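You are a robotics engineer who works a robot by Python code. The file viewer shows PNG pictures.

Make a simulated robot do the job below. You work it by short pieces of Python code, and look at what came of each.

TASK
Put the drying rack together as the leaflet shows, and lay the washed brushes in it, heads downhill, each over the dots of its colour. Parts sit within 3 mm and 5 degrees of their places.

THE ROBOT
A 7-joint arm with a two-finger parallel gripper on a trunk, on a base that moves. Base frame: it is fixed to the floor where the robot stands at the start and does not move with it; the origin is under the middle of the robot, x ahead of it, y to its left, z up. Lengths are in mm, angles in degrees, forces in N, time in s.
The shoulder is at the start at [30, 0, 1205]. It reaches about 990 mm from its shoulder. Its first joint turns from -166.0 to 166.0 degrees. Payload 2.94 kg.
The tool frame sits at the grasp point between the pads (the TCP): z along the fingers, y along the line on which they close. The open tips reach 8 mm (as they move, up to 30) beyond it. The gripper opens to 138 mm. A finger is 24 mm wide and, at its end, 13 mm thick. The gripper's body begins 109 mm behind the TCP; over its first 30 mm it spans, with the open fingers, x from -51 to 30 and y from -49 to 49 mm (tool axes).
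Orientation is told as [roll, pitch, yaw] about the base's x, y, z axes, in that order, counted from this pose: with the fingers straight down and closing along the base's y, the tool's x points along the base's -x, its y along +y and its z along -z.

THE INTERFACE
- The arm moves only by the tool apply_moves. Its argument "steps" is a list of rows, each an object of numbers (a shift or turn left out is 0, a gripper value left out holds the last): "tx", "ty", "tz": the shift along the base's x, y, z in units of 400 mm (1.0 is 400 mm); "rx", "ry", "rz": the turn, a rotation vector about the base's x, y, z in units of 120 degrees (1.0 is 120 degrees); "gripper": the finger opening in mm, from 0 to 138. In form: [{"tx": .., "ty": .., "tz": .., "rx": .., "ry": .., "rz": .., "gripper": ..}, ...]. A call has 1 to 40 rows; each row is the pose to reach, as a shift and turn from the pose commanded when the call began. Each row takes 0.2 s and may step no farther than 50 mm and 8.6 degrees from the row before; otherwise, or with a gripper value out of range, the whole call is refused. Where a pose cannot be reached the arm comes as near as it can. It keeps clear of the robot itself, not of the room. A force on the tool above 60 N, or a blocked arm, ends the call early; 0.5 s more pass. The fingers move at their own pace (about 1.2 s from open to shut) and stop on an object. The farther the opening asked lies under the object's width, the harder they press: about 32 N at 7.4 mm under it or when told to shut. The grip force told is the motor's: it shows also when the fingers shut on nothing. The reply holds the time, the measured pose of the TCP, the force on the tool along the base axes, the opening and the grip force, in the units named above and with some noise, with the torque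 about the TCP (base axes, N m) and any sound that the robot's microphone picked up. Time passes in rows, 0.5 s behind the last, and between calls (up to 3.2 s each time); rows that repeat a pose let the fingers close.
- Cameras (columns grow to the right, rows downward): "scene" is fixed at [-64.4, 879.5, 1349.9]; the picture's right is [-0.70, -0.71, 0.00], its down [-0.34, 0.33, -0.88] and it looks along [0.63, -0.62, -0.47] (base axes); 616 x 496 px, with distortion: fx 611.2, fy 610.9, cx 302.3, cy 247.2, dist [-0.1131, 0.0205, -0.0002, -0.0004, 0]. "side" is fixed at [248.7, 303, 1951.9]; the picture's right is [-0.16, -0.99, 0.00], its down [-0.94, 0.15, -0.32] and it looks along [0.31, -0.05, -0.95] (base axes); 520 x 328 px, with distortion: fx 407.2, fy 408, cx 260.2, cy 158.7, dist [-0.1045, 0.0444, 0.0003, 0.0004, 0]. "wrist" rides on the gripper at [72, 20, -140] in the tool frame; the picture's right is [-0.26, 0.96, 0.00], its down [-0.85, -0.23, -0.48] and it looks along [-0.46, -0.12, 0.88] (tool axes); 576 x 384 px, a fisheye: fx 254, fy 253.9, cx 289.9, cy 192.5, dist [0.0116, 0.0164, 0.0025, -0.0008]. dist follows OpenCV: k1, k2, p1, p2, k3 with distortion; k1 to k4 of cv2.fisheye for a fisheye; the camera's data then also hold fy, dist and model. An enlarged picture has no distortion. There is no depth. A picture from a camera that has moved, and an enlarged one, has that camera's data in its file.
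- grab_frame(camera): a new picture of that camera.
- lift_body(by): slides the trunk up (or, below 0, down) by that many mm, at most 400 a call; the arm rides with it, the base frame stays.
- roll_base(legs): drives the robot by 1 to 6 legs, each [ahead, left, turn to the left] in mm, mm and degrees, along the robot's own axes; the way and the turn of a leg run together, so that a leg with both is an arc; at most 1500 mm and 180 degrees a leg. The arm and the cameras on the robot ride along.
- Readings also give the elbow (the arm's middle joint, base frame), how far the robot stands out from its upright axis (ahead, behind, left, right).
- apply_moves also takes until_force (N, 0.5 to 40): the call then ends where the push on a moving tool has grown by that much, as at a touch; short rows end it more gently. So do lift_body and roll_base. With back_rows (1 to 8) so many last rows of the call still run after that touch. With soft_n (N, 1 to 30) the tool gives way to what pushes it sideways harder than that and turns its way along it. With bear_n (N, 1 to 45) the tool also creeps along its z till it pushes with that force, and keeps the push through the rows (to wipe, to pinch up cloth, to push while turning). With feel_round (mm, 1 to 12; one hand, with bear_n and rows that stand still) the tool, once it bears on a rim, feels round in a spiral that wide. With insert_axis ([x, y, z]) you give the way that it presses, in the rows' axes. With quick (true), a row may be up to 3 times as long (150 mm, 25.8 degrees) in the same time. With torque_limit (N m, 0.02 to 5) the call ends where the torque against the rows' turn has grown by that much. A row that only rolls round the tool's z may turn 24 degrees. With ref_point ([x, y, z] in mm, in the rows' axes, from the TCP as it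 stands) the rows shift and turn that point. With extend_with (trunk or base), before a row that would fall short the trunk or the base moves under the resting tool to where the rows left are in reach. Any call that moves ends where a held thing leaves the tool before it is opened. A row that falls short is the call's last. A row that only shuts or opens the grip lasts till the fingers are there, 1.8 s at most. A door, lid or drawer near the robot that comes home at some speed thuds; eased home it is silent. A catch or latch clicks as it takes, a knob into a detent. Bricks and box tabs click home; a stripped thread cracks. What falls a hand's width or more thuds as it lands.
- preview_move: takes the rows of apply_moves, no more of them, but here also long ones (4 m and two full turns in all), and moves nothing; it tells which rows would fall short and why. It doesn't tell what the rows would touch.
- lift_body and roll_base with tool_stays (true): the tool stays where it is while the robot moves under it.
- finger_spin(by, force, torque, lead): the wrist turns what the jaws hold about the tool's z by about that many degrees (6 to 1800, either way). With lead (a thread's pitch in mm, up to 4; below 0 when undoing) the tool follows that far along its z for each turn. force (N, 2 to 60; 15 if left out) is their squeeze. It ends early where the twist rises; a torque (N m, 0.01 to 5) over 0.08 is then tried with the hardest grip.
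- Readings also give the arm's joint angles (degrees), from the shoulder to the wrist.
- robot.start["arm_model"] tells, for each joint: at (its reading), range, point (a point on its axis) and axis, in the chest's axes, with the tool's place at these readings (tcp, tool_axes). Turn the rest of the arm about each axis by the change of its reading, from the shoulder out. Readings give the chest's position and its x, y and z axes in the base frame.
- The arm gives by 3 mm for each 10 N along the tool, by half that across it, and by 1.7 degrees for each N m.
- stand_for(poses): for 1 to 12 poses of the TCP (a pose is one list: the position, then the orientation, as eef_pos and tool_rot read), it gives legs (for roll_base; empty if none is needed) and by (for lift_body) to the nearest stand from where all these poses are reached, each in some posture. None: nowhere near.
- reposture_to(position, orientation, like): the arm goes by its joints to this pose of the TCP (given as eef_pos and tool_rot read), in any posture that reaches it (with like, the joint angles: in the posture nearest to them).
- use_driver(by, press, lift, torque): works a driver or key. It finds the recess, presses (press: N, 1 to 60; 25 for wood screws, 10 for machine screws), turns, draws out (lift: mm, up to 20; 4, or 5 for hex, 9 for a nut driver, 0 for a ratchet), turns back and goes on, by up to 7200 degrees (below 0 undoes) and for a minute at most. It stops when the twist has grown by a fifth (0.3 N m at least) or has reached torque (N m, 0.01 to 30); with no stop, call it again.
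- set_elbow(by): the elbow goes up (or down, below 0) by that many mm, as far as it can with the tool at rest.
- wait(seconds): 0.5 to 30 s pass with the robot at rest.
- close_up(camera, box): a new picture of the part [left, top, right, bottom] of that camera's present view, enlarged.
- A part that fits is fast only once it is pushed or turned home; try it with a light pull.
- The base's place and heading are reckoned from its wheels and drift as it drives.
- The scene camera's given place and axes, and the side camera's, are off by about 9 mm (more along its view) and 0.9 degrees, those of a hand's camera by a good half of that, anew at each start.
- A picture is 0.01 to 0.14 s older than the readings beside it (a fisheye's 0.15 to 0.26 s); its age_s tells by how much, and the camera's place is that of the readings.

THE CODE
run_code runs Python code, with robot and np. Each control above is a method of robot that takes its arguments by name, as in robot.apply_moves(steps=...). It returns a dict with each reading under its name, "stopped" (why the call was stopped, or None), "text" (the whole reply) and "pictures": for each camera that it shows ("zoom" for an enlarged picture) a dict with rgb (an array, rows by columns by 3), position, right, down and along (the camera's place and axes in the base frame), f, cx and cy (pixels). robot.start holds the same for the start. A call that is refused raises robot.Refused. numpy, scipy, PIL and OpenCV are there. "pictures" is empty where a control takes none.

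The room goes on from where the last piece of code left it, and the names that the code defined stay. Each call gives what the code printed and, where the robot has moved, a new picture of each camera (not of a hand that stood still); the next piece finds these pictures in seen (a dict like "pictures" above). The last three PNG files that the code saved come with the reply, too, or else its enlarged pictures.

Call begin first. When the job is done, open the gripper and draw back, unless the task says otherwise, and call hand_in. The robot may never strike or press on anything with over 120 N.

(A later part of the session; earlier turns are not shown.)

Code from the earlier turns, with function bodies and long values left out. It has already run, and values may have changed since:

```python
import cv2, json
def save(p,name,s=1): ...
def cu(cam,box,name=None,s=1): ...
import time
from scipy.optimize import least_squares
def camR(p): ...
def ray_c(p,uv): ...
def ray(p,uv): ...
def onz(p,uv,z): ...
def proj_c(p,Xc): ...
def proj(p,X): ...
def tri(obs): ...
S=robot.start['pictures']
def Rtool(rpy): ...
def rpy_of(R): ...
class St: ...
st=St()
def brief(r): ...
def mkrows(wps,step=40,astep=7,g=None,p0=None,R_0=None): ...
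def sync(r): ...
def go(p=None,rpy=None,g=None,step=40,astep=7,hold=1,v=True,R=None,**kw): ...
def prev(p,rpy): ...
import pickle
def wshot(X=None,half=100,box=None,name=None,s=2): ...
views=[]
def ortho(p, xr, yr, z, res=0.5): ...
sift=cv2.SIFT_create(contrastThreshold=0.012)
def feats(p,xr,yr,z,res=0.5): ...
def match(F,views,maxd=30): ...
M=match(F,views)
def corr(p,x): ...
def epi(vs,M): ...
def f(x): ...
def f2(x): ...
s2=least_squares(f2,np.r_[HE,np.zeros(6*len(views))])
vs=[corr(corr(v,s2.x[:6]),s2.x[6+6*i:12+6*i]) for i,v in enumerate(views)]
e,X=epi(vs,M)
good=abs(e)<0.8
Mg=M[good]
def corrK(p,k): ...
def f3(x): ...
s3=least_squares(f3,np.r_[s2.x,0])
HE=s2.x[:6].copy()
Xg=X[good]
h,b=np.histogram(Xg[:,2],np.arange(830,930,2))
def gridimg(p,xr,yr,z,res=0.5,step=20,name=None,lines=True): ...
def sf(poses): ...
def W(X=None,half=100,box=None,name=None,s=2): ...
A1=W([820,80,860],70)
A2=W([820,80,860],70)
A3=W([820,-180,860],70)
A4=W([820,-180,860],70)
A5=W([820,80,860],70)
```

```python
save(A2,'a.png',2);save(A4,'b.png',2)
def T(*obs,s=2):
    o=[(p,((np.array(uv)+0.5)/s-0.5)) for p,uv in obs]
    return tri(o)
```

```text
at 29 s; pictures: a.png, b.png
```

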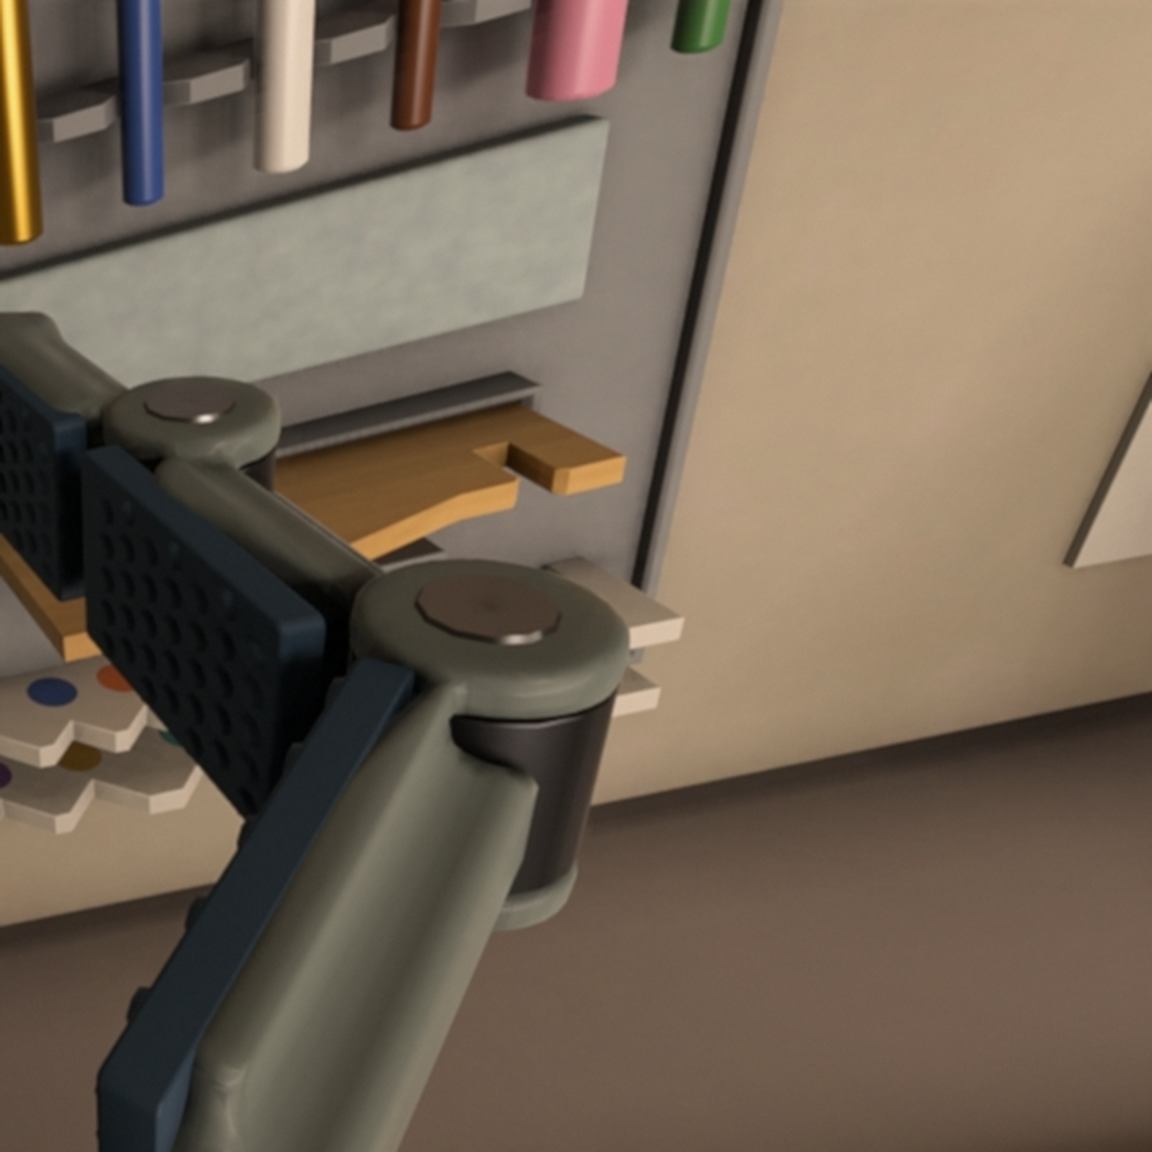

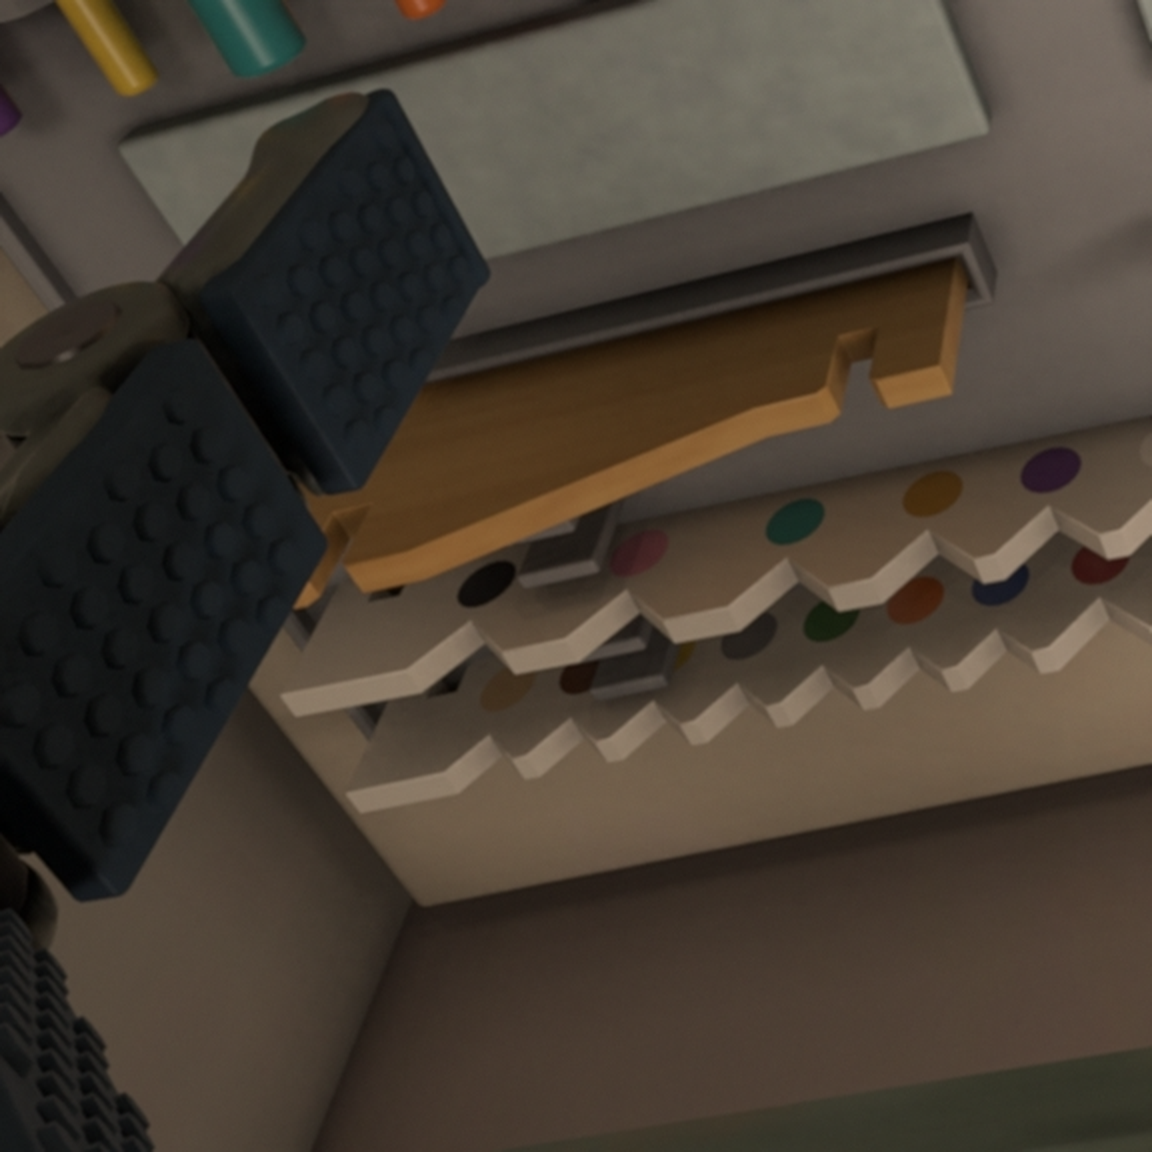

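```python
L={'plate1 low top front corner':((A1,(709,388)),(A2,(625,455))),
'plate1 low top back corner':((A1,(714,421)),(A2,(622,482))),
'holder1 bottom front':((A1,(671,233)),(A2,(512,372))),
'holder1 top front':((A1,(685,262)),(A2,(541,384))),
'pad1 back left top':((A1,(713,138)),(A2,(582,297))),
'railF left top front':((A1,(923,597)),(A2,(683,617))),
'railF left top back':((A1,(925,627)),(A2,(679,638))),
'railF left bottom front':((A1,(864,487)),(A2,(581,558))),
'railB left top front':((A1,(924,691)),(A2,(660,688))),
'railB left top back':((A1,(928,718)),(A2,(656,707))),
'blue dot':((A1,(100,681)),(A2,(52,691)),(A5,(37,684))),
'plate2 low top front':((A3,(954,377)),(A4,(943,366))),
'plate2 low top back':((A3,(961,411)),(A4,(951,395))),
'holder2 bottom front':((A3,(921,217)),(A4,(971,213))),
'pad2 back left':((A3,(973,115)),(A4,(988,132))),
'railF right top front':((A3,(92,782)),(A4,(281,695))),
'railF right top back':((A3,(103,810)),(A4,(296,715))),
'railB right top front':((A3,(145,905)),(A4,(347,794))),
'railB right top back':((A3,(156,925)),(A4,(360,813))),
'purple dot':((A3,(981,519)),(A4,(1051,469))),
'counter back right':((A3,(134,1051)),(A4,(423,906))),
'clip a':((A1,(583,510)),(A5,(505,526))),'clip b':((A1,(597,562)),(A5,(510,574))),'clip d':((A1,(631,706)),(A5,(521,708))),
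}
for k,o in L.items(): print(k,*T(*o))
```

```text
plate1 low top front corner [784.52 124.47 870.28] [1.32 1.32]
plate1 low top back corner [791.77 124.37 871.04] [0.99 0.99]
holder1 bottom front [779.82 128.65 825.3 ] [0.99 0.99]
holder1 top front [779.79 128.85 835.86] [1.42 1.42]
pad1 back left top [756.77 138.12 832.4 ] [0.9 0.9]
railF left top front [852.46 160.68 860.3 ] [1.66 1.66]
railF left top back [859.26 160.2  861.34] [1.76 1.76]
railF left bottom front [853.34 160.47 824.55] [1.4 1.4]
railB left top front [877.54 159.02 860.78] [1.45 1.45]
railB left top back [884.81 159.19 861.05] [1.57 1.57]
blue dot [850.43  -9.95 840.01] [2.03 1.24 1.61]
plate2 low top front [786.69 -97.2  875.95] [0.22 0.22]
plate2 low top back [792.62 -97.23 877.85] [0.22 0.22]
holder2 bottom front [780.9  -93.42 832.65] [0.05 0.05]
pad2 back left [757.83 -81.99 839.65] [0.15 0.15]
railF right top front [ 846.78 -277.27  868.28] [0.09 0.09]
railF right top back [ 855.02 -278.16  867.49] [0.44 0.44]
railB right top front [ 882.65 -278.89  868.22] [0.53 0.53]
railB right top back [ 889.24 -278.74  868.35] [0.28 0.28]
purple dot [845.98 -93.3  844.42] [0.02 0.02]
counter back right [ 981.69 -324.75  823.84] [0.57 0.57]
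clip a [830.62 100.   841.39] [0.97 0.97]
clip b [845.17 100.71 840.98] [1.06 1.06]
clip d [887.59 101.78 840.58] [1.1 1.1]
at 29 s; pictures: none, as the robot has not moved
```

```python
go([450,0,1080],[0,0,0])
r=robot.roll_base(legs=[[0,130,0],[110,0,0]]); print(r['text']); sync(r)
cu('scene',[300,250,616,496],'a.png',1.5);
cu('side',[200,170,460,328],'b.png',2);
```

```text
t=31.2 pos=[454.9, -0.1, 1080.0] rot=[0.0, -0.2, 0.1] F=[0.1, -0.7, 0.0] T=[-0.02, 0.03, -0.02] w=138.2 gf=0.0 q=[-8.2, 15.3, -9.3, 113.4, 3.1, 51.3, -2.8] | joints allow a turn about the tool's z of: [230.0, -180.0]
time: 34.0
eef_pos: [560.5, 132.5, 1080.8]
tool_rot: [0.0, -0.1, 0.2]
contact_force: [-0.8, 0.6, -0.6]
ft_torque: [0.02, 0.03, -0.01]
grip_width: 138.2
gripper_force: 0.1
joint angles: [-8.1, 15.5, -9.3, 113.1, 3.2, 51.5, -2.9]
elbow: [263.6, 143.0, 1543.1]
trunk travel left (down, up): [-426.0, 28.0]
robot x, y, heading: [107.1, 130.6, 0.1]
stands out: [505.0, 283.0, 283.0, 283.0]
chest position: [107.5, 130.6, 1205.8]
chest axes: [[1.0, 0.0018, -0.0004], [-0.0018, 1.0, 0.0001], [0.0004, -0.0001, 1.0]]
at 34 s; pictures: scene, wrist, side, a.png, b.png
```

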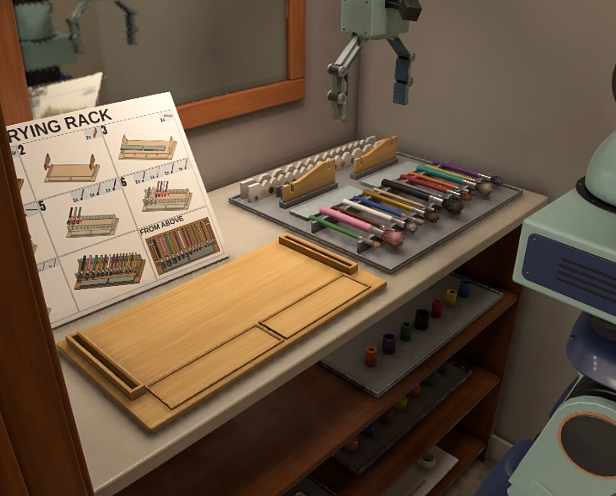

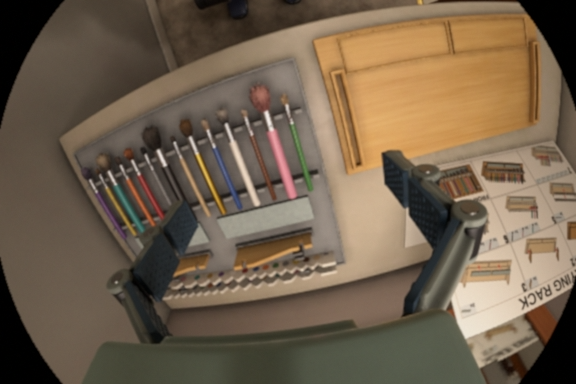

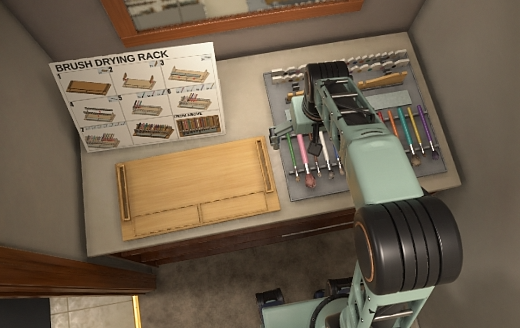

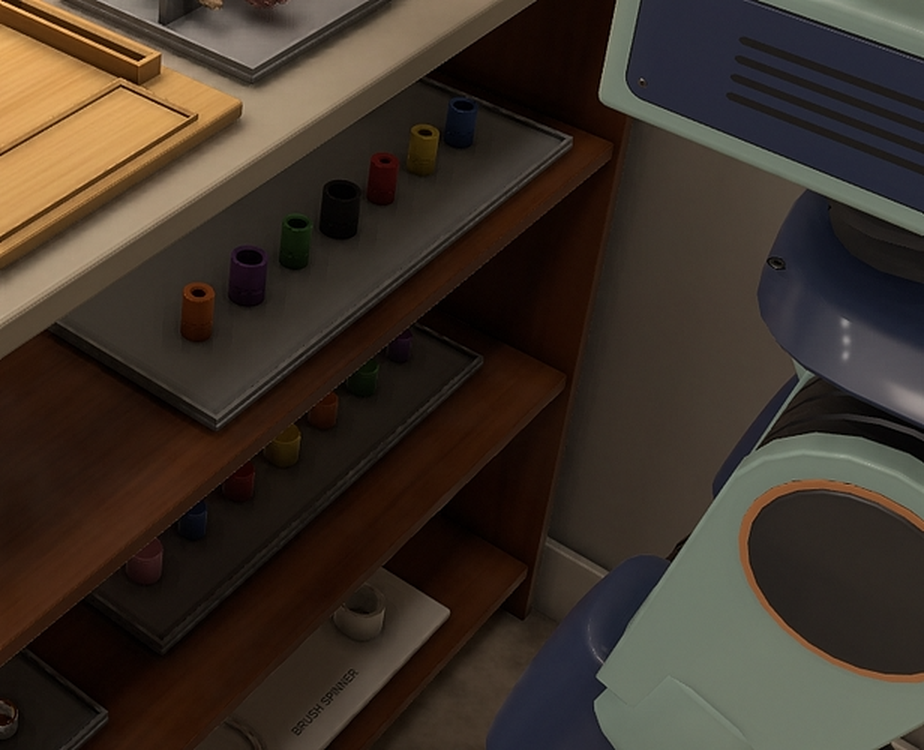

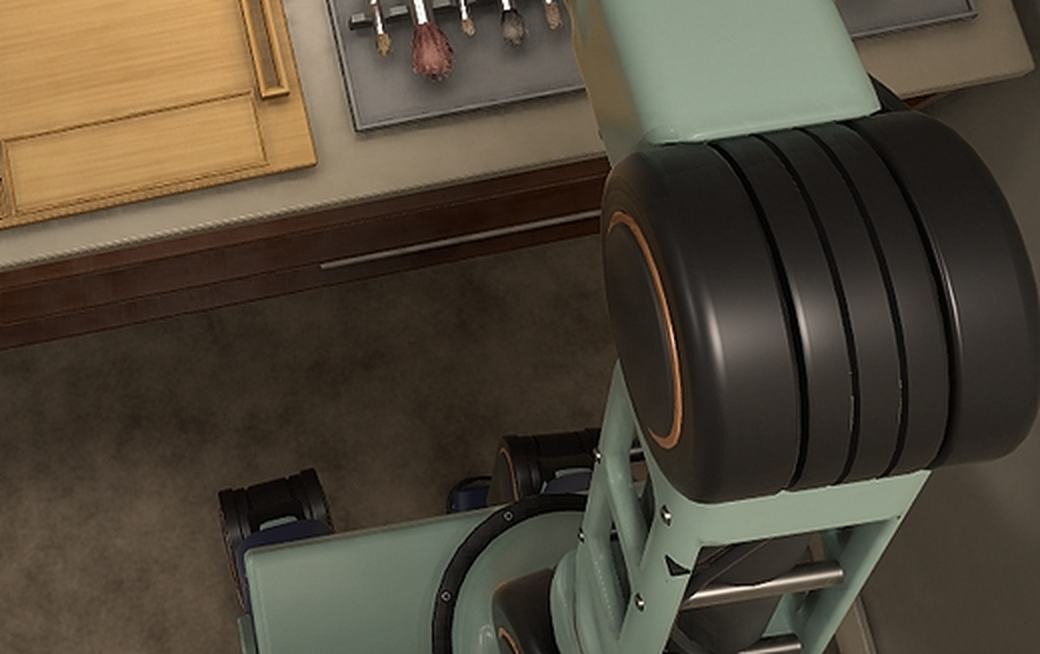

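```python
for z in (0,300,400,500): print(z,onz(S['side'],(200+270/4,170+478/4),z),onz(S['side'],(200+470/4,170+478/4),z))
print('shelf edge',onz(S['side'],(200+100/4,170+333/4),80))
r=robot.roll_base(legs=[[43,0,0]]); print(r['text']); sync(r)
```

```text
0 [257.65 267.62   0.  ] [220.57  39.81   0.  ]
300 [256.27 273.06 300.  ] [224.9   80.26 300.  ]
400 [255.82 274.87 400.  ] [226.34  93.74 400.  ]
500 [255.36 276.69 500.  ] [227.78 107.23 500.  ]
shelf edge [443.24 433.52  80.  ]
time: 35.1
eef_pos: [602.6, 132.8, 1081.3]
tool_rot: [0.0, -0.1, 0.2]
contact_force: [-0.2, 0.2, -1.1]
ft_torque: [-0.03, -0.01, -0.01]
grip_width: 138.2
gripper_force: 0.1
joint angles: [-8.1, 15.5, -9.3, 113.2, 3.2, 51.5, -2.9]
elbow: [306.0, 144.5, 1543.9]
trunk travel left (down, up): [-426.0, 28.0]
robot x, y, heading: [150.1, 130.9, 0.3]
stands out: [505.0, 283.0, 283.0, 283.0]
chest position: [149.0, 131.3, 1205.6]
chest axes: [[1.0, 0.002, -0.0004], [-0.002, 1.0, 0.0], [0.0004, 0.0, 1.0]]
at 35 s; pictures: scene, wrist, side
```

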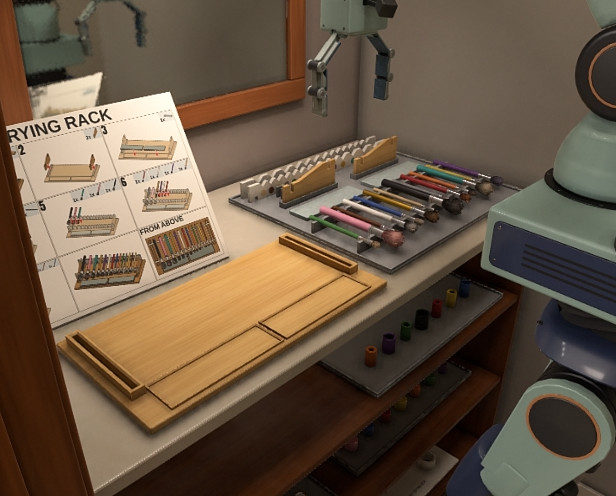

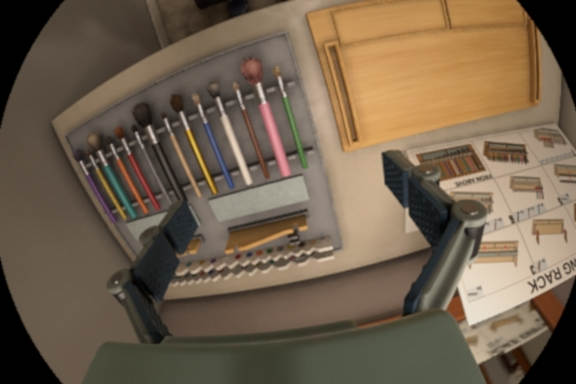

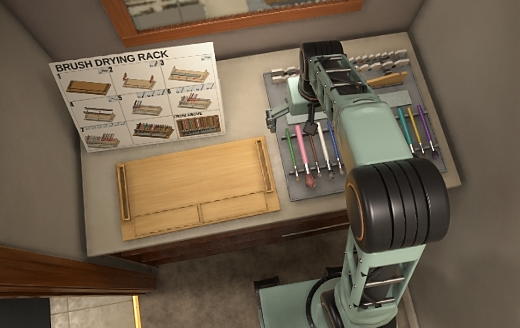

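```python
def pano(F=800,us=(170,290,410),vs_=(85,215),half=72,ext=(-0.95,0.95,-0.85,0.5),settle=0.8):
    if settle: r=robot.wait(seconds=settle); st.last=r
    r=st.last
    Wd=int((ext[1]-ext[0])*F);H=int((ext[3]-ext[2])*F);cx=-ext[0]*F;cy=-ext[2]*F
    acc=np.zeros((H,Wd,3),np.float32);ws=np.zeros((H,Wd),np.float32)
    for u in us:
        for v in vs_:
            p=robot.close_up(camera='wrist',box=[float(u-half),float(max(0,v-half)),float(u+half),float(v+half)])['pictures']['zoom']
            k=F/p['f']; A=np.array([[k,0,cx-k*p['cx']],[0,k,cy-k*p['cy']]])
            h,w=p['rgb'].shape[:2]
            wt=np.minimum.outer(np.minimum(np.arange(h),np.arange(h)[::-1]),np.minimum(np.arange(w),np.arange(w)[::-1])).astype(np.float32)
            wt=np.maximum(wt-2,0)**2*(p['f']/1000)**4
            im=cv2.warpAffine(p['rgb'],A,(Wd,H),flags=cv2.INTER_CUBIC,borderMode=cv2.BORDER_REPLICATE).astype(np.float32); wt=cv2.warpAffine(wt,A,(Wd,H))
            acc+=im*wt[...,None];ws+=wt
    q={k:p[k] for k in('position','right','down','along')}
    q.update(rgb=(acc/np.maximum(ws,1e-6)[...,None]).clip(0,255).astype(np.uint8),f=F,cx=cx,cy=cy,eef=np.array(r['eef_pos']),rot=np.array(r['tool_rot']),q=r['joint angles'],w=r['grip_width'],valid=ws>0,chest=(r['chest position'],r['chest axes']))
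    return q
t0=time.time()
V=[]
go([600,100,1030],[0,0,0]); V.append(pano()); print(time.time()-t0)
save(V[0],'a.png')
```

```text
t=36.0 pos=[599.5, 99.8, 1028.9] rot=[0.2, 0.0, 0.3] F=[-1.0, 0.3, -0.3] T=[-0.03, 0.02, 0.04] w=138.2 gf=0.1 q=[-3.9, 20.5, -9.6, 116.2, 5.0, 43.6, -8.9] | joints allow a turn about the tool's z of: [230.0, -220.0]
7.034735202789307
at 37 s; pictures: scene, wrist, side, a.png
```

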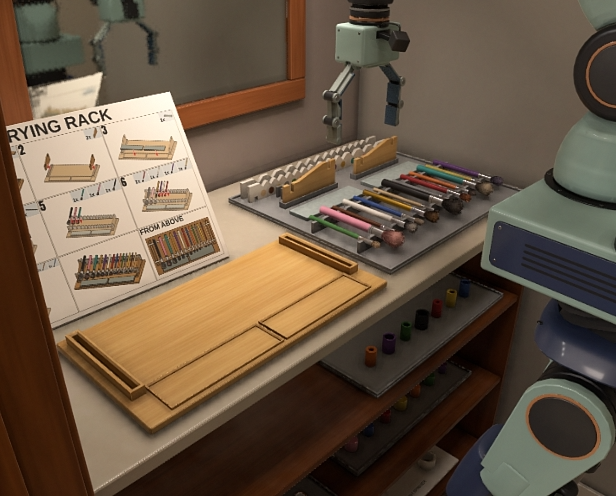

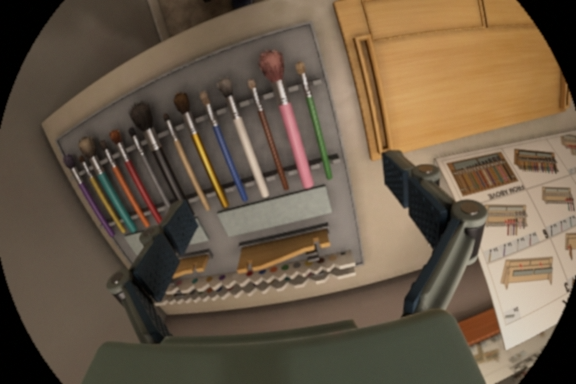

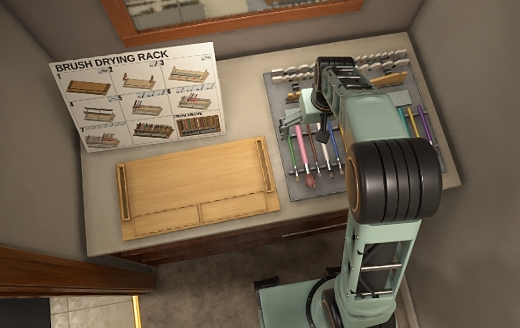

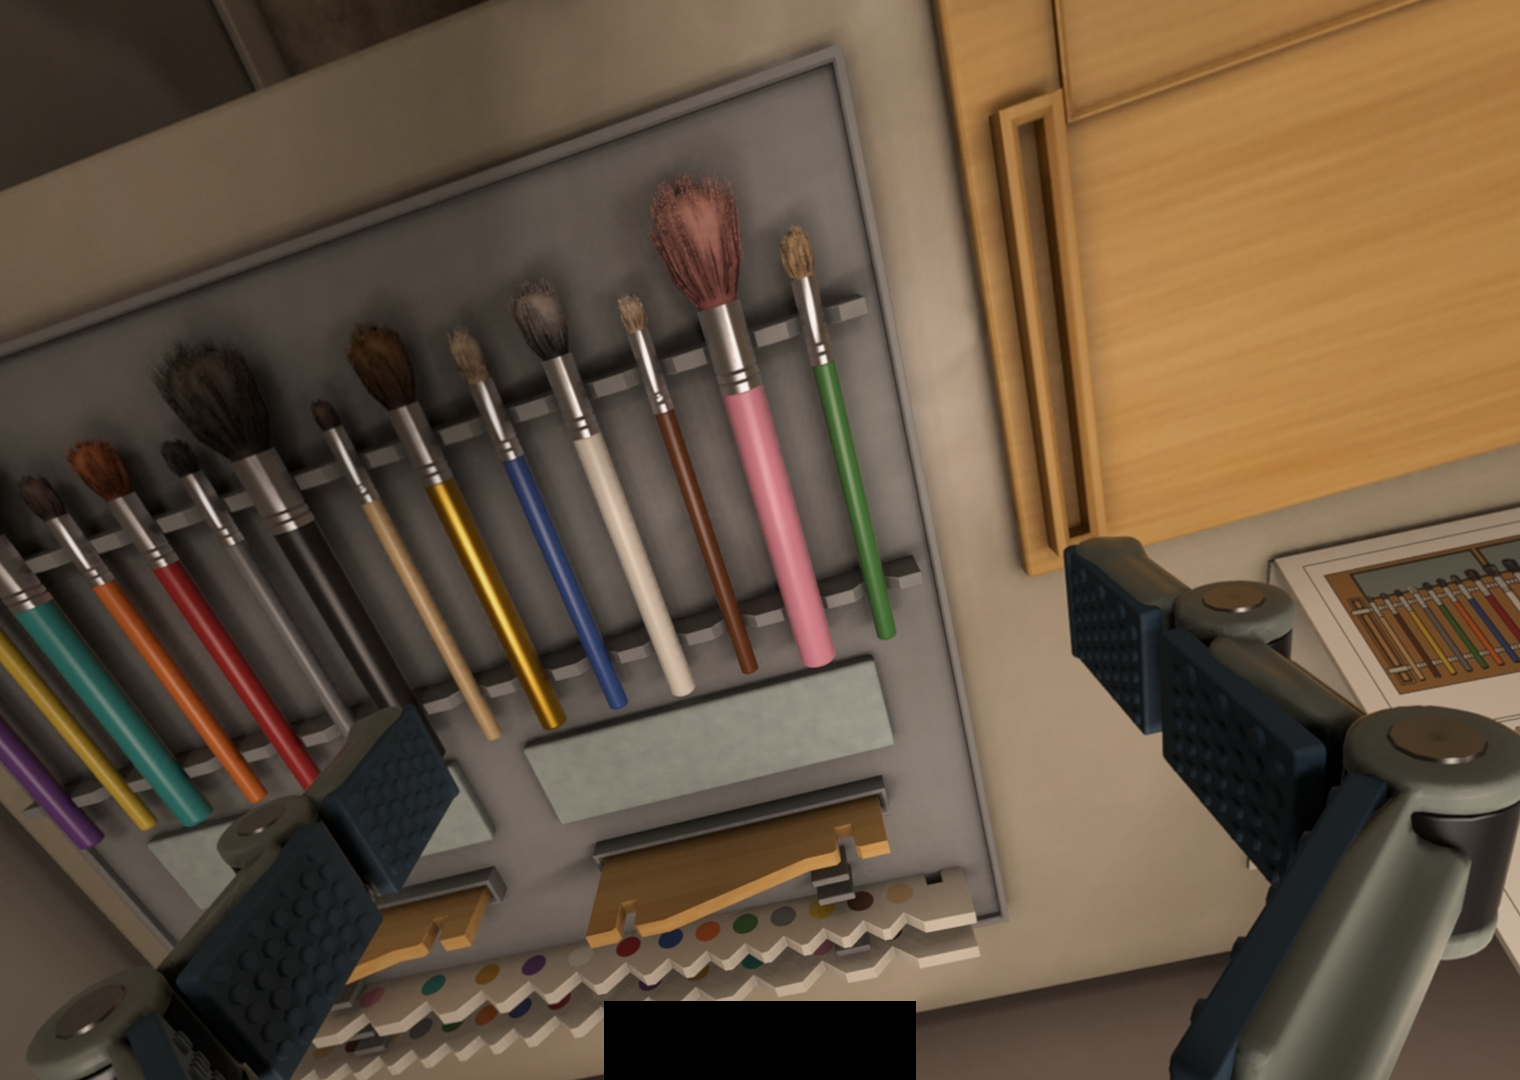

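```python
for k,uv in {'counter FL':(87,258),'counter L':(83,150),'leaflet BL':(87,154),'leaflet BR':(226,135),'board FL':(123,239),'board FR':(280,209),'board BR':(264,136)}.items(): print(k,onz(S['side'],uv,826))
print('leaflet top right',tri([(S['side'],(213,42)),(S['scene'],(170,92))]))
for P,o in [([520,0,1020],[0,0,0]),([600,-120,1030],[0,0,0]),([720,-120,1000],[0,0,0]),([730,60,1000],[0,0,0]),([730,0,1020],[0,0,-90]),([620,-50,1020],[0,0,-90]),([700,50,1020],[0,0,-45]),([650,0,1020],[0,0,45]),([720,-30,1020],[0,0,90]),([600,200,1020],[0,0,45]),([540,240,1000],[0,0,0]),([540,410,1000],[0,0,0]),([520,540,1000],[0,0,0]),([500,400,1020],[0,0,45]),([540,300,1020],[0,0,-45])]:
    go(P,o,v=False); V.append(pano()); print(brief(st.last))
pickle.dump(V,open('V.pkl','wb'))
```

```text
counter FL [408.34 761.17 826.  ]
counter L [727.91 764.16 826.  ]
leaflet BL [713.2  752.17 826.  ]
leaflet BR [707.07 333.52 826.  ]
board FL [446.03 657.35 826.  ]
board FR [462.82 212.96 826.  ]
board BR [686.21 222.41 826.  ]
leaflet top right (array([ 836.52,  321.08, 1102.94]), array([7.34, 7.34]))
t=39.0 pos=[519.3, -0.9, 1018.1] rot=[0.0, -0.1, 0.3] F=[0.2, 0.5, -0.1] T=[-0.02, -0.02, 0.01] w=138.2 gf=0.1 q=[9.2, 14.7, -13.4, 127.8, 5.5, 38.0, -26.6] | mean force: [-0.28, 0.18, 0.27]
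t=41.1 pos=[598.7, -121.3, 1028.6] rot=[0.0, -0.1, 0.3] F=[0.2, -0.2, -0.6] T=[0.0, 0.01, -0.01] w=138.2 gf=0.2 q=[20.6, 29.4, -13.7, 102.0, 8.8, 49.5, -38.4] | mean force: [0.09, -0.12, 0.04]
t=43.3 pos=[718.5, -120.6, 1001.2] rot=[0.0, -0.1, 0.2] F=[-0.8, -0.6, 0.0] T=[0.0, -0.02, 0.02] w=138.2 gf=0.1 q=[18.0, 46.4, -11.6, 76.6, 9.9, 58.0, -31.5] | mean force: [-0.13, -0.29, -0.19]
t=45.6 pos=[730.9, 58.0, 999.5] rot=[-0.1, -0.1, 0.2] F=[-0.8, 0.1, -0.8] T=[0.0, 0.0, 0.0] w=138.2 gf=0.1 q=[-0.6, 40.8, -12.2, 87.3, 10.0, 52.9, -14.8] | mean force: [0.26, -0.16, 0.09]
t=49.3 pos=[729.4, 0.6, 1019.9] rot=[0.2, 0.0, -89.9] F=[-0.2, 0.2, 0.2] T=[0.01, 0.01, 0.02] w=138.2 gf=0.1 q=[-7.3, 43.9, -32.2, 84.2, 25.6, 59.1, 59.1] | mean force: [0.15, -0.23, -0.11]
t=51.5 pos=[618.5, -48.7, 1019.9] rot=[0.2, 0.0, -89.9] F=[1.0, 0.1, -0.3] T=[-0.01, 0.0, -0.03] w=138.2 gf=0.0 q=[-4.3, 31.9, -34.3, 105.8, 23.4, 49.2, 48.5] | mean force: [0.01, -0.18, -0.06]
t=54.2 pos=[700.8, 49.3, 1017.6] rot=[-0.1, -0.1, -44.8] F=[-0.4, 0.0, 0.3] T=[0.04, 0.0, -0.01] w=138.2 gf=0.1 q=[-7.7, 36.8, -23.3, 93.7, 17.1, 53.0, 23.1] | mean force: [-0.13, -0.01, 0.18]
t=57.9 pos=[648.8, 0.3, 1019.6] rot=[-0.1, -0.3, 45.1] F=[0.6, 0.1, 0.1] T=[0.03, 0.02, 0.01] w=138.2 gf=0.0 q=[13.8, 29.6, -2.5, 102.8, 1.9, 47.6, -62.3] | mean force: [0.07, -0.08, 0.22]
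t=60.6 pos=[719.6, -30.6, 1019.9] rot=[0.2, 0.1, 90.0] F=[-0.3, -0.9, -0.1] T=[0.0, 0.0, -0.06] w=138.2 gf=0.0 q=[21.9, 40.2, 7.8, 84.2, -6.3, 56.3, -102.3] | mean force: [-0.23, 0.13, 0.1]
t=63.4 pos=[600.4, 199.7, 1017.9] rot=[0.1, -0.1, 44.9] F=[-0.3, 0.8, 0.2] T=[0.03, 0.0, 0.02] w=138.2 gf=0.0 q=[-8.8, 22.1, 0.1, 115.7, 0.1, 42.2, -36.0] | mean force: [-0.28, 0.12, -0.07]
t=66.0 pos=[539.1, 239.5, 999.2] rot=[0.3, -0.1, 0.0] F=[0.7, 1.2, -1.0] T=[-0.01, 0.0, 0.02] w=138.2 gf=0.1 q=[-23.5, 18.4, -7.9, 126.2, 4.5, 35.4, 12.4] | mean force: [0.09, -0.1, 0.08]
t=68.4 pos=[537.8, 410.5, 998.8] rot=[0.2, -0.1, 0.0] F=[0.3, -0.6, 0.5] T=[-0.03, -0.01, -0.03] w=138.2 gf=0.0 q=[-41.2, 27.3, -4.2, 111.1, 3.0, 41.5, 35.3] | mean force: [0.09, 0.21, -0.11]
t=70.5 pos=[520.7, 539.4, 1000.3] rot=[0.2, -0.1, 0.0] F=[-0.1, 0.5, -0.3] T=[-0.01, 0.02, -0.01] w=138.2 gf=0.1 q=[-51.9, 36.9, -2.9, 93.6, 2.3, 49.3, 48.3] | mean force: [-0.51, 0.07, -0.17]
t=73.3 pos=[499.2, 399.0, 1020.5] rot=[-0.2, -0.1, 45.1] F=[-1.0, -0.4, 0.3] T=[-0.01, 0.0, 0.02] w=138.2 gf=0.0 q=[-33.9, 20.8, 7.0, 117.5, -4.0, 41.9, -1.5] | mean force: [0.1, 0.06, 0.21]
t=77.0 pos=[539.2, 299.2, 1019.8] rot=[0.1, -0.2, -45.1] F=[0.0, 0.1, -0.3] T=[-0.01, 0.0, -0.01] w=138.2 gf=0.0 q=[-39.5, 18.6, -16.5, 121.7, 7.8, 40.4, 63.0] | mean force: [0.26, 0.16, 0.05]
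at 77 s; pictures: scene, wrist, side, 206_zoom.png, 207_zoom.png, 208_zoom.png
```

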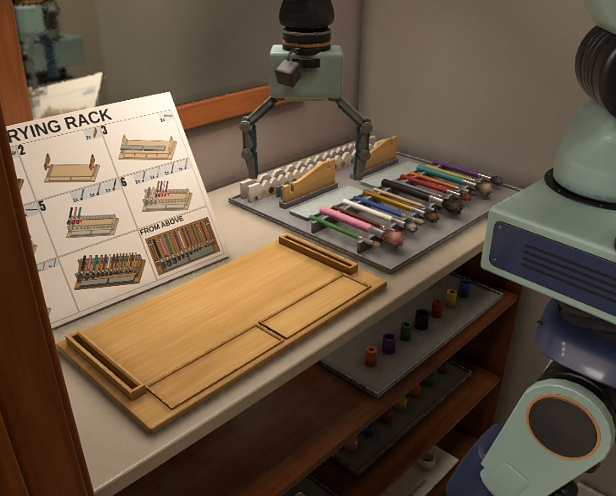

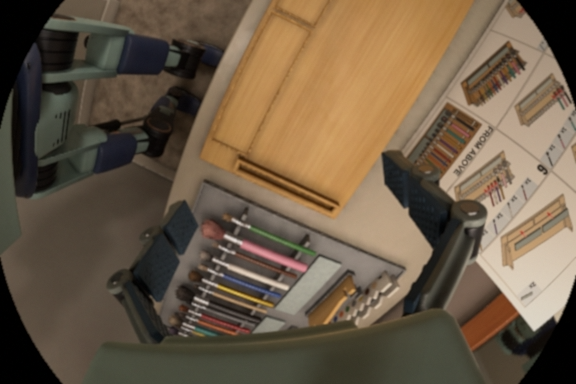

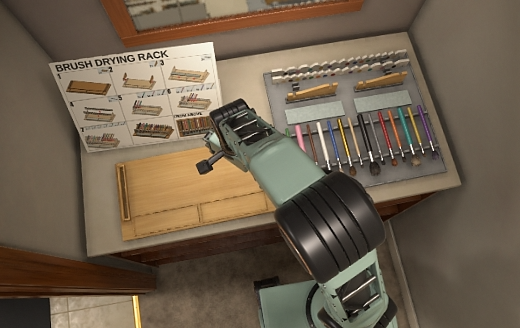

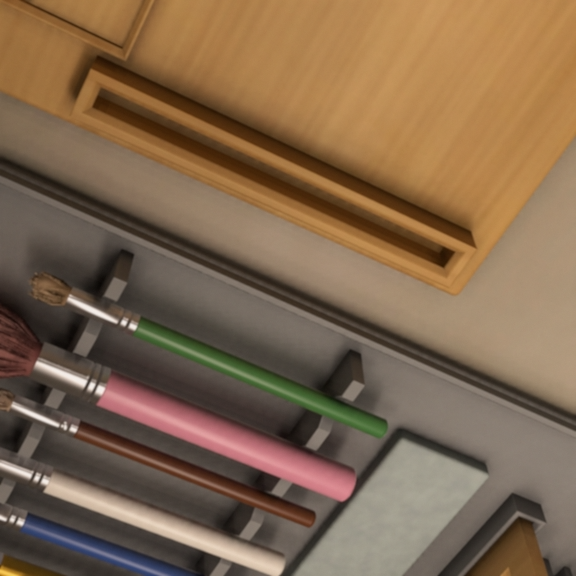

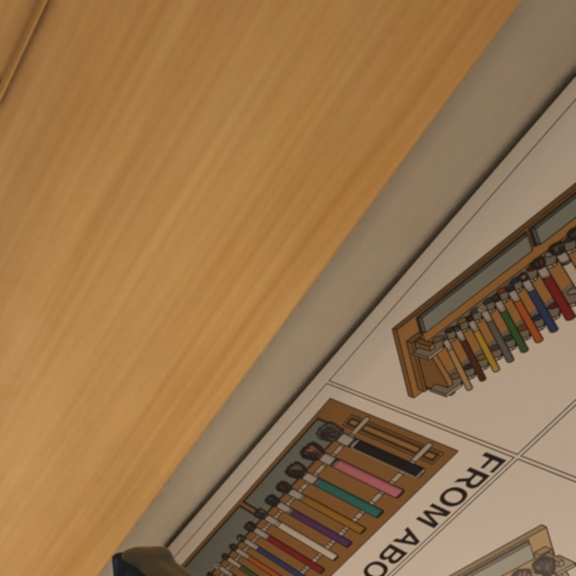

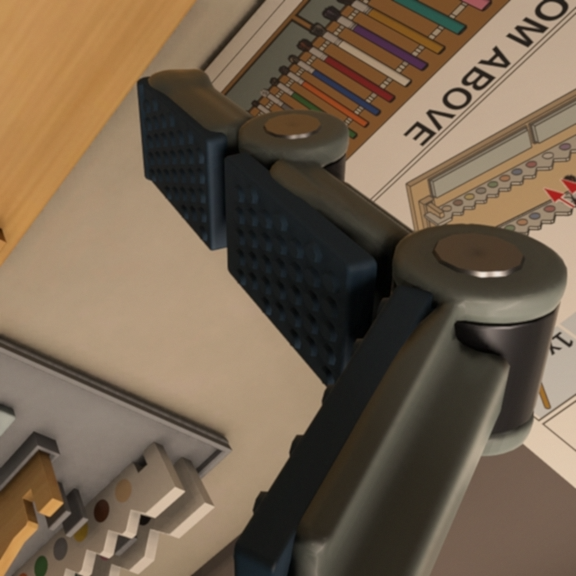

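```python
from scipy.spatial import cKDTree
import scipy.sparse as sp
from scipy.sparse.csgraph import connected_components
# finger mask: pixels that hardly vary
G=np.stack([cv2.GaussianBlur(cv2.cvtColor(v['rgb'],cv2.COLOR_RGB2GRAY),(0,0),2) for v in V]).astype(np.float32)
FM=np.zeros(G.shape[1:],np.uint8)
cv2.fillPoly(FM,[np.array([(1050,525),(1150,525),(1200,570),(1300,575),(1370,690),(1520,690),(1520,1080),(1160,1080),(1160,1040),(1250,880),(1050,665)]),np.array([(345,710),(425,690),(470,790),(400,910),(290,1080),(10,1080),(20,1010),(200,840),(230,795)])],1)
def feats2(p,z=838,res=0.4,xr=(430,900),yr=(-320,760),mask=FM):
    im,m,uv=ortho(p,xr,yr,z,res)
    ok=(p['valid']&(mask==0)).astype(np.uint8)
    m=m&(cv2.remap(ok,uv[...,0],uv[...,1],cv2.INTER_NEAREST)>0)
    g=cv2.cvtColor(im,cv2.COLOR_RGB2GRAY)
    k,d=sift.detectAndCompute(g,cv2.erode(m.astype(np.uint8),np.ones((13,13),np.uint8)))
    pt=np.array([a.pt for a in k],np.float32); sz=np.array([a.size for a in k])*res
    u=cv2.remap(uv,pt[:,0:1].copy(),pt[:,1:2].copy(),cv2.INTER_LINEAR).reshape(-1,2)
    s=sz<7
    return dict(pt=pt[s]*res,uv=u[s],d=d[s],size=sz[s])
Vc=[corr(v,HE) for v in V]
FF=[feats2(v) for v in Vc]; print([len(f['pt']) for f in FF])
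def match2(Fa,Fb,va,vb,maxd=50,emax=5):
    a=Fa['d'];b=Fb['d']
    D=np.sqrt(np.maximum((a*a).sum(1)[:,None]+(b*b).sum(1)[None]-2*a@b.T,0))
    far=np.abs(Fa['pt'][:,None,0]-Fb['pt'][None,:,0])>maxd; far|=np.abs(Fa['pt'][:,None,1]-Fb['pt'][None,:,1])>maxd
    D[far]=1e4
    o=np.argpartition(D,2,1)[:,:2]; i=np.arange(len(D)); sw=D[i,o[:,0]]>D[i,o[:,1]]; o[sw]=o[sw][:,::-1]
    ok=(D[i,o[:,0]]<0.7*D[i,o[:,1]])&(D[i,o[:,0]]<200)&(np.argmin(D,0)[o[:,0]]==i)
    ia=i[ok];ib=o[ok,0]
    if len(ia)==0: return ia,ib
    Mx=np.c_[np.zeros(len(ia)),np.ones(len(ia)),Fa['uv'][ia],Fb['uv'][ib]]
    e,X=epi([va,vb],Mx); k=(abs(e)<emax)&(X[:,2]>805)&(X[:,2]<1000)
    return ia[k],ib[k]
def tracks(FF,Vc):
    off=np.r_[0,np.cumsum([len(f['pt']) for f in FF])]; I=[];J=[]
    for i in range(len(FF)):
        for j in range(i+1,len(FF)):
            a,b=match2(FF[i],FF[j],Vc[i],Vc[j]); I+=list(a+off[i]);J+=list(b+off[j])
    n,lab=connected_components(sp.coo_matrix((np.ones(len(I)),(I,J)),shape=(off[-1],)*2),directed=False)
    vid=np.repeat(np.arange(len(FF)),np.diff(off)); uv=np.vstack([f['uv'] for f in FF])
    order=np.argsort(lab); TR=[]
    for g in np.split(order,np.flatnonzero(np.diff(lab[order]))+1):
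        if len(g)>=2 and len(set(vid[g]))==len(g): TR.append((vid[g],uv[g],g))
    return TR
TR=tracks(FF,Vc); print(len(TR),np.bincount([len(t[0]) for t in TR]))
save(np.zeros((8,8,3),np.uint8),'a.png')
```

```text
[2217, 1677, 1887, 1016, 1088, 1602, 1864, 1730, 1816, 1323, 2413, 1886, 2826, 2996, 2355, 2399]
2441 [   0    0 1730  454  152   53   35    9    6    1    1]
at 77 s; pictures: a.png
```

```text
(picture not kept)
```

```python
def BA(V,TR,HE0,sig=(0.08,0.5),iters=25,pxs=0.8,fixHE=False):
    nV=len(V)
    ov=np.concatenate([t[0] for t in TR]); ouv=np.vstack([t[1] for t in TR]); op=np.repeat(np.arange(len(TR)),[len(t[0]) for t in TR])
    Vc=[corr(v,HE0) for v in V]
    X=np.array([tri([(Vc[i],u) for i,u in zip(t[0],t[1])])[0] for t in TR])
    x=np.r_[HE0,np.zeros(6*nV)]
    def res(x,X):
        out=np.zeros((len(ov),2))
        for i,v in enumerate(V):
            a=ov==i
            if a.any(): out[a]=proj(corr(corr(v,x[:6]),x[6+6*i:12+6*i]),X[op[a]])-ouv[a]
        return out/pxs
    pw=np.r_[np.ones(3)/.6,np.ones(3)/5,np.tile([1/sig[0]]*3+[1/sig[1]]*3,nV)]
    x0=np.zeros_like(x)
    if fixHE: pw[:6]=1e3; x0[:6]=HE0
    for it in range(iters):
        r=res(x,X); n=np.linalg.norm(r,axis=1); c=max(1,8*0.7**it); w=1/np.sqrt(1+(n/c)**2)
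        Jp=np.stack([(res(x,X+0.01*np.eye(3)[k])-r)/0.01 for k in range(3)],2)
        Jh=np.stack([(res(x+1e-3*np.eye(len(x))[k],X)-r)/1e-3 for k in range(6)],2)
        Jv=[]
        for k in range(6):
            d=np.zeros(len(x)); d[6+k::6]=1e-3; Jv.append((res(x+d,X)-r)/1e-3)
        Jv=np.stack(Jv,2); N=len(ov); rows=np.arange(2*N).reshape(N,2,1)
        def blk(Jb,cols,nc):
            k=Jb.shape[2]; return sp.coo_matrix(((Jb*w[:,None,None]).ravel(),(np.broadcast_to(rows,(N,2,k)).ravel(),np.broadcast_to(cols[:,None,:],(N,2,k)).ravel())),shape=(2*N,nc)).tocsr()
        A=blk(Jh,np.tile(np.arange(6),(N,1)),len(x))+blk(Jv,6+6*ov[:,None]+np.arange(6),len(x))
        B=blk(Jp,3*op[:,None]+np.arange(3),3*len(X)); rw=(r*w[:,None]).ravel()
        Hpp=np.zeros((len(X),3,3)); np.add.at(Hpp,op,np.einsum('nik,nil->nkl',Jp,Jp)*(w**2)[:,None,None]); Hpp+=1e-4*np.eye(3)
        Hi=sp.block_diag(list(np.linalg.inv(Hpp))).tocsr()
        AB=(A.T@B); Sx=(A.T@A-AB@Hi@AB.T).toarray()+np.diag(pw**2)
        gp=B.T@rw; g=A.T@rw+pw**2*(x-x0)-AB@(Hi@gp)
        dx=-np.linalg.solve(Sx,g); dX=-(Hi@(gp+AB.T@dx)).reshape(-1,3)
        x=x+dx;X=X+dX
    r=res(x,X)*pxs; n=np.linalg.norm(r,axis=1)
    err=np.zeros(len(X)); np.maximum.at(err,op,n)
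    return x,X,err,np.sqrt(np.diag(np.linalg.inv(Sx))),n
x,XM,err,sd,n=BA(V,TR,HE)
print('HE',x[:6],'sd',sd[:6],'px',np.percentile(n,[50,75,90]))
for i,v in enumerate(V):
    c=x[6+6*i:12+6*i]; R=camR(v); print(i,v['eef'],v['rot'],'| world rot',-R.T@c[:3],'shift',R.T@c[3:], (np.concatenate([t[0] for t in TR])==i).sum())
HE=x[:6].copy(); VB=[corr(corr(v,x[:6]),x[6+6*i:12+6*i]) for i,v in enumerate(V)]
save(np.zeros((8,8,3),np.uint8),'a.png')
```

```text
HE [-0.   -0.43  0.41  3.6  -4.82 -2.92] sd [0.03 0.03 0.05 0.23 0.92 1.67] px [0.19 0.44 1.67]
0 [ 599.8   99.7 1028.9] [ 0.1 -0.1  0.3] | world rot [ 0.   -0.    0.01] shift [ 0.26  0.54 -0.66] 484
1 [ 519.3   -0.9 1018.1] [ 0.  -0.1  0.3] | world rot [-0.02 -0.05 -0.11] shift [-0.6   0.53  1.05] 201
2 [ 598.7 -121.3 1028.6] [ 0.  -0.1  0.3] | world rot [-0.06 -0.1  -0.  ] shift [ 0.65 -0.09 -0.36] 264
3 [ 718.5 -120.6 1001.2] [ 0.  -0.1  0.2] | world rot [-0.02  0.07 -0.05] shift [-0.67 -0.41 -0.86] 212
4 [730.9  58.  999.5] [-0.1 -0.1  0.2] | world rot [0.02 0.01 0.08] shift [ 0.26  0.04 -0.5 ] 275
5 [ 729.4    0.6 1019.9] [  0.2   0.  -89.9] | world rot [-0.01  0.01  0.06] shift [ 0.28 -0.08  1.06] 158
6 [ 618.5  -48.7 1019.9] [  0.2   0.  -89.9] | world rot [ 0.03 -0.03 -0.  ] shift [ 0.21 -0.32 -0.32] 391
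7 [ 700.8   49.3 1017.6] [ -0.1  -0.1 -44.8] | world rot [ 0.01 -0.03 -0.01] shift [-0.43  0.11 -0.6 ] 411
8 [ 648.8    0.3 1019.6] [-0.1 -0.3 45.1] | world rot [-0.01 -0.09  0.02] shift [ 0.57  0.25 -1.  ] 252
9 [ 719.6  -30.6 1019.9] [ 0.2  0.1 90. ] | world rot [-0.    0.09 -0.12] shift [-0.2   0.05  1.14] 178
10 [ 600.4  199.7 1017.9] [ 0.1 -0.1 44.9] | world rot [ 0.01  0.05 -0.  ] shift [ 0.5  -0.61  0.12] 427
11 [539.1 239.5 999.2] [ 0.3 -0.1  0. ] | world rot [ 0.01 -0.04 -0.01] shift [-0.52  0.19  0.14] 310
12 [537.8 410.5 998.8] [ 0.2 -0.1  0. ] | world rot [ 0.05 -0.03  0.04] shift [-0.47 -0.31  0.73] 836
13 [ 520.7  539.4 1000.3] [ 0.2 -0.1  0. ] | world rot [-0.07  0.03  0.08] shift [ 0.5  -0.27 -0.42] 407
14 [ 499.2  399.  1020.5] [-0.2 -0.1 45.1] | world rot [-0.07  0.04  0.1 ] shift [-0.24  0.33  0.13] 714
15 [ 539.2  299.2 1019.8] [  0.1  -0.2 -45.1] | world rot [ 0.04  0.03 -0.07] shift [-0.1   0.04  0.35] 515
at 77 s; pictures: a.png
```

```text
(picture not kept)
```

```python
# mean nominal mount
CTs=np.array([Rtool(v['rot']).T@(v['position']-v['eef']) for v in V]); CAs=np.array([camR(v)@Rtool(v['rot']) for v in V])
CT=CTs.mean(0); print(CT,CTs.std(0)); u,s_,vt=np.linalg.svd(CAs.mean(0)); CA=u@vt
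def toolcam(p,he=None):
    q=dict(p); q['position']=CT.copy(); q['right'],q['down'],q['along']=CA
    return corr(q,HE if he is None else he)
tc=toolcam(V[0]); print(tc['position'])
P=np.array([[12,69.1,8],[-12,69.1,8],[12,-69.1,8],[-12,-69.1,8]]); uv=proj(tc,P); print(uv)
im=V[11]['rgb'].copy()
cr=[]
for u in uv:
    x0,y0=int(u[0])-40,int(u[1])-40
    c=cv2.resize(im[y0:y0+80,x0:x0+80],None,fx=4,fy=4,interpolation=cv2.INTER_CUBIC); c=(255*(c/255.)**0.6).astype(np.uint8)
    cv2.drawMarker(c,(int((u[0]-x0+.5)*4),int((u[1]-y0+.5)*4)),(255,0,0),0,14,1); cr.append(c)
save(np.hstack(cr),'a.png')
good=(err<1.2); 
for nm,(x0,x1,y0,y1) in {'board':(520,660,260,600),'pad1':(712,752,-20,130),'pad2':(715,752,-240,-90),'trayfloor':(480,500,-250,150),'counter':(700,880,180,240)}.items():
    s=good&(XM[:,0]>x0)&(XM[:,0]<x1)&(XM[:,1]>y0)&(XM[:,1]<y1); print(nm,s.sum(),np.percentile(XM[s,2],[25,50,75]) if s.any() else '')
gridimg(VB[12],(440,720),(190,680),838,0.35,name='b.png');
```

```text
[  72.23   19.41 -138.67] [0.72 0.63 0.9 ]
[  76.72   24.36 -138.95]
[[1067.51  551.02]
 [1076.25  658.73]
 [ 409.1   708.58]
 [ 457.28  797.03]]
board 2 [859.   880.47 901.94]
pad1 9 [833.31 833.65 834.06]
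pad2 0 
trayfloor 2 [824.48 824.97 825.46]
counter 0
at 77 s; pictures: a.png, b.png
```

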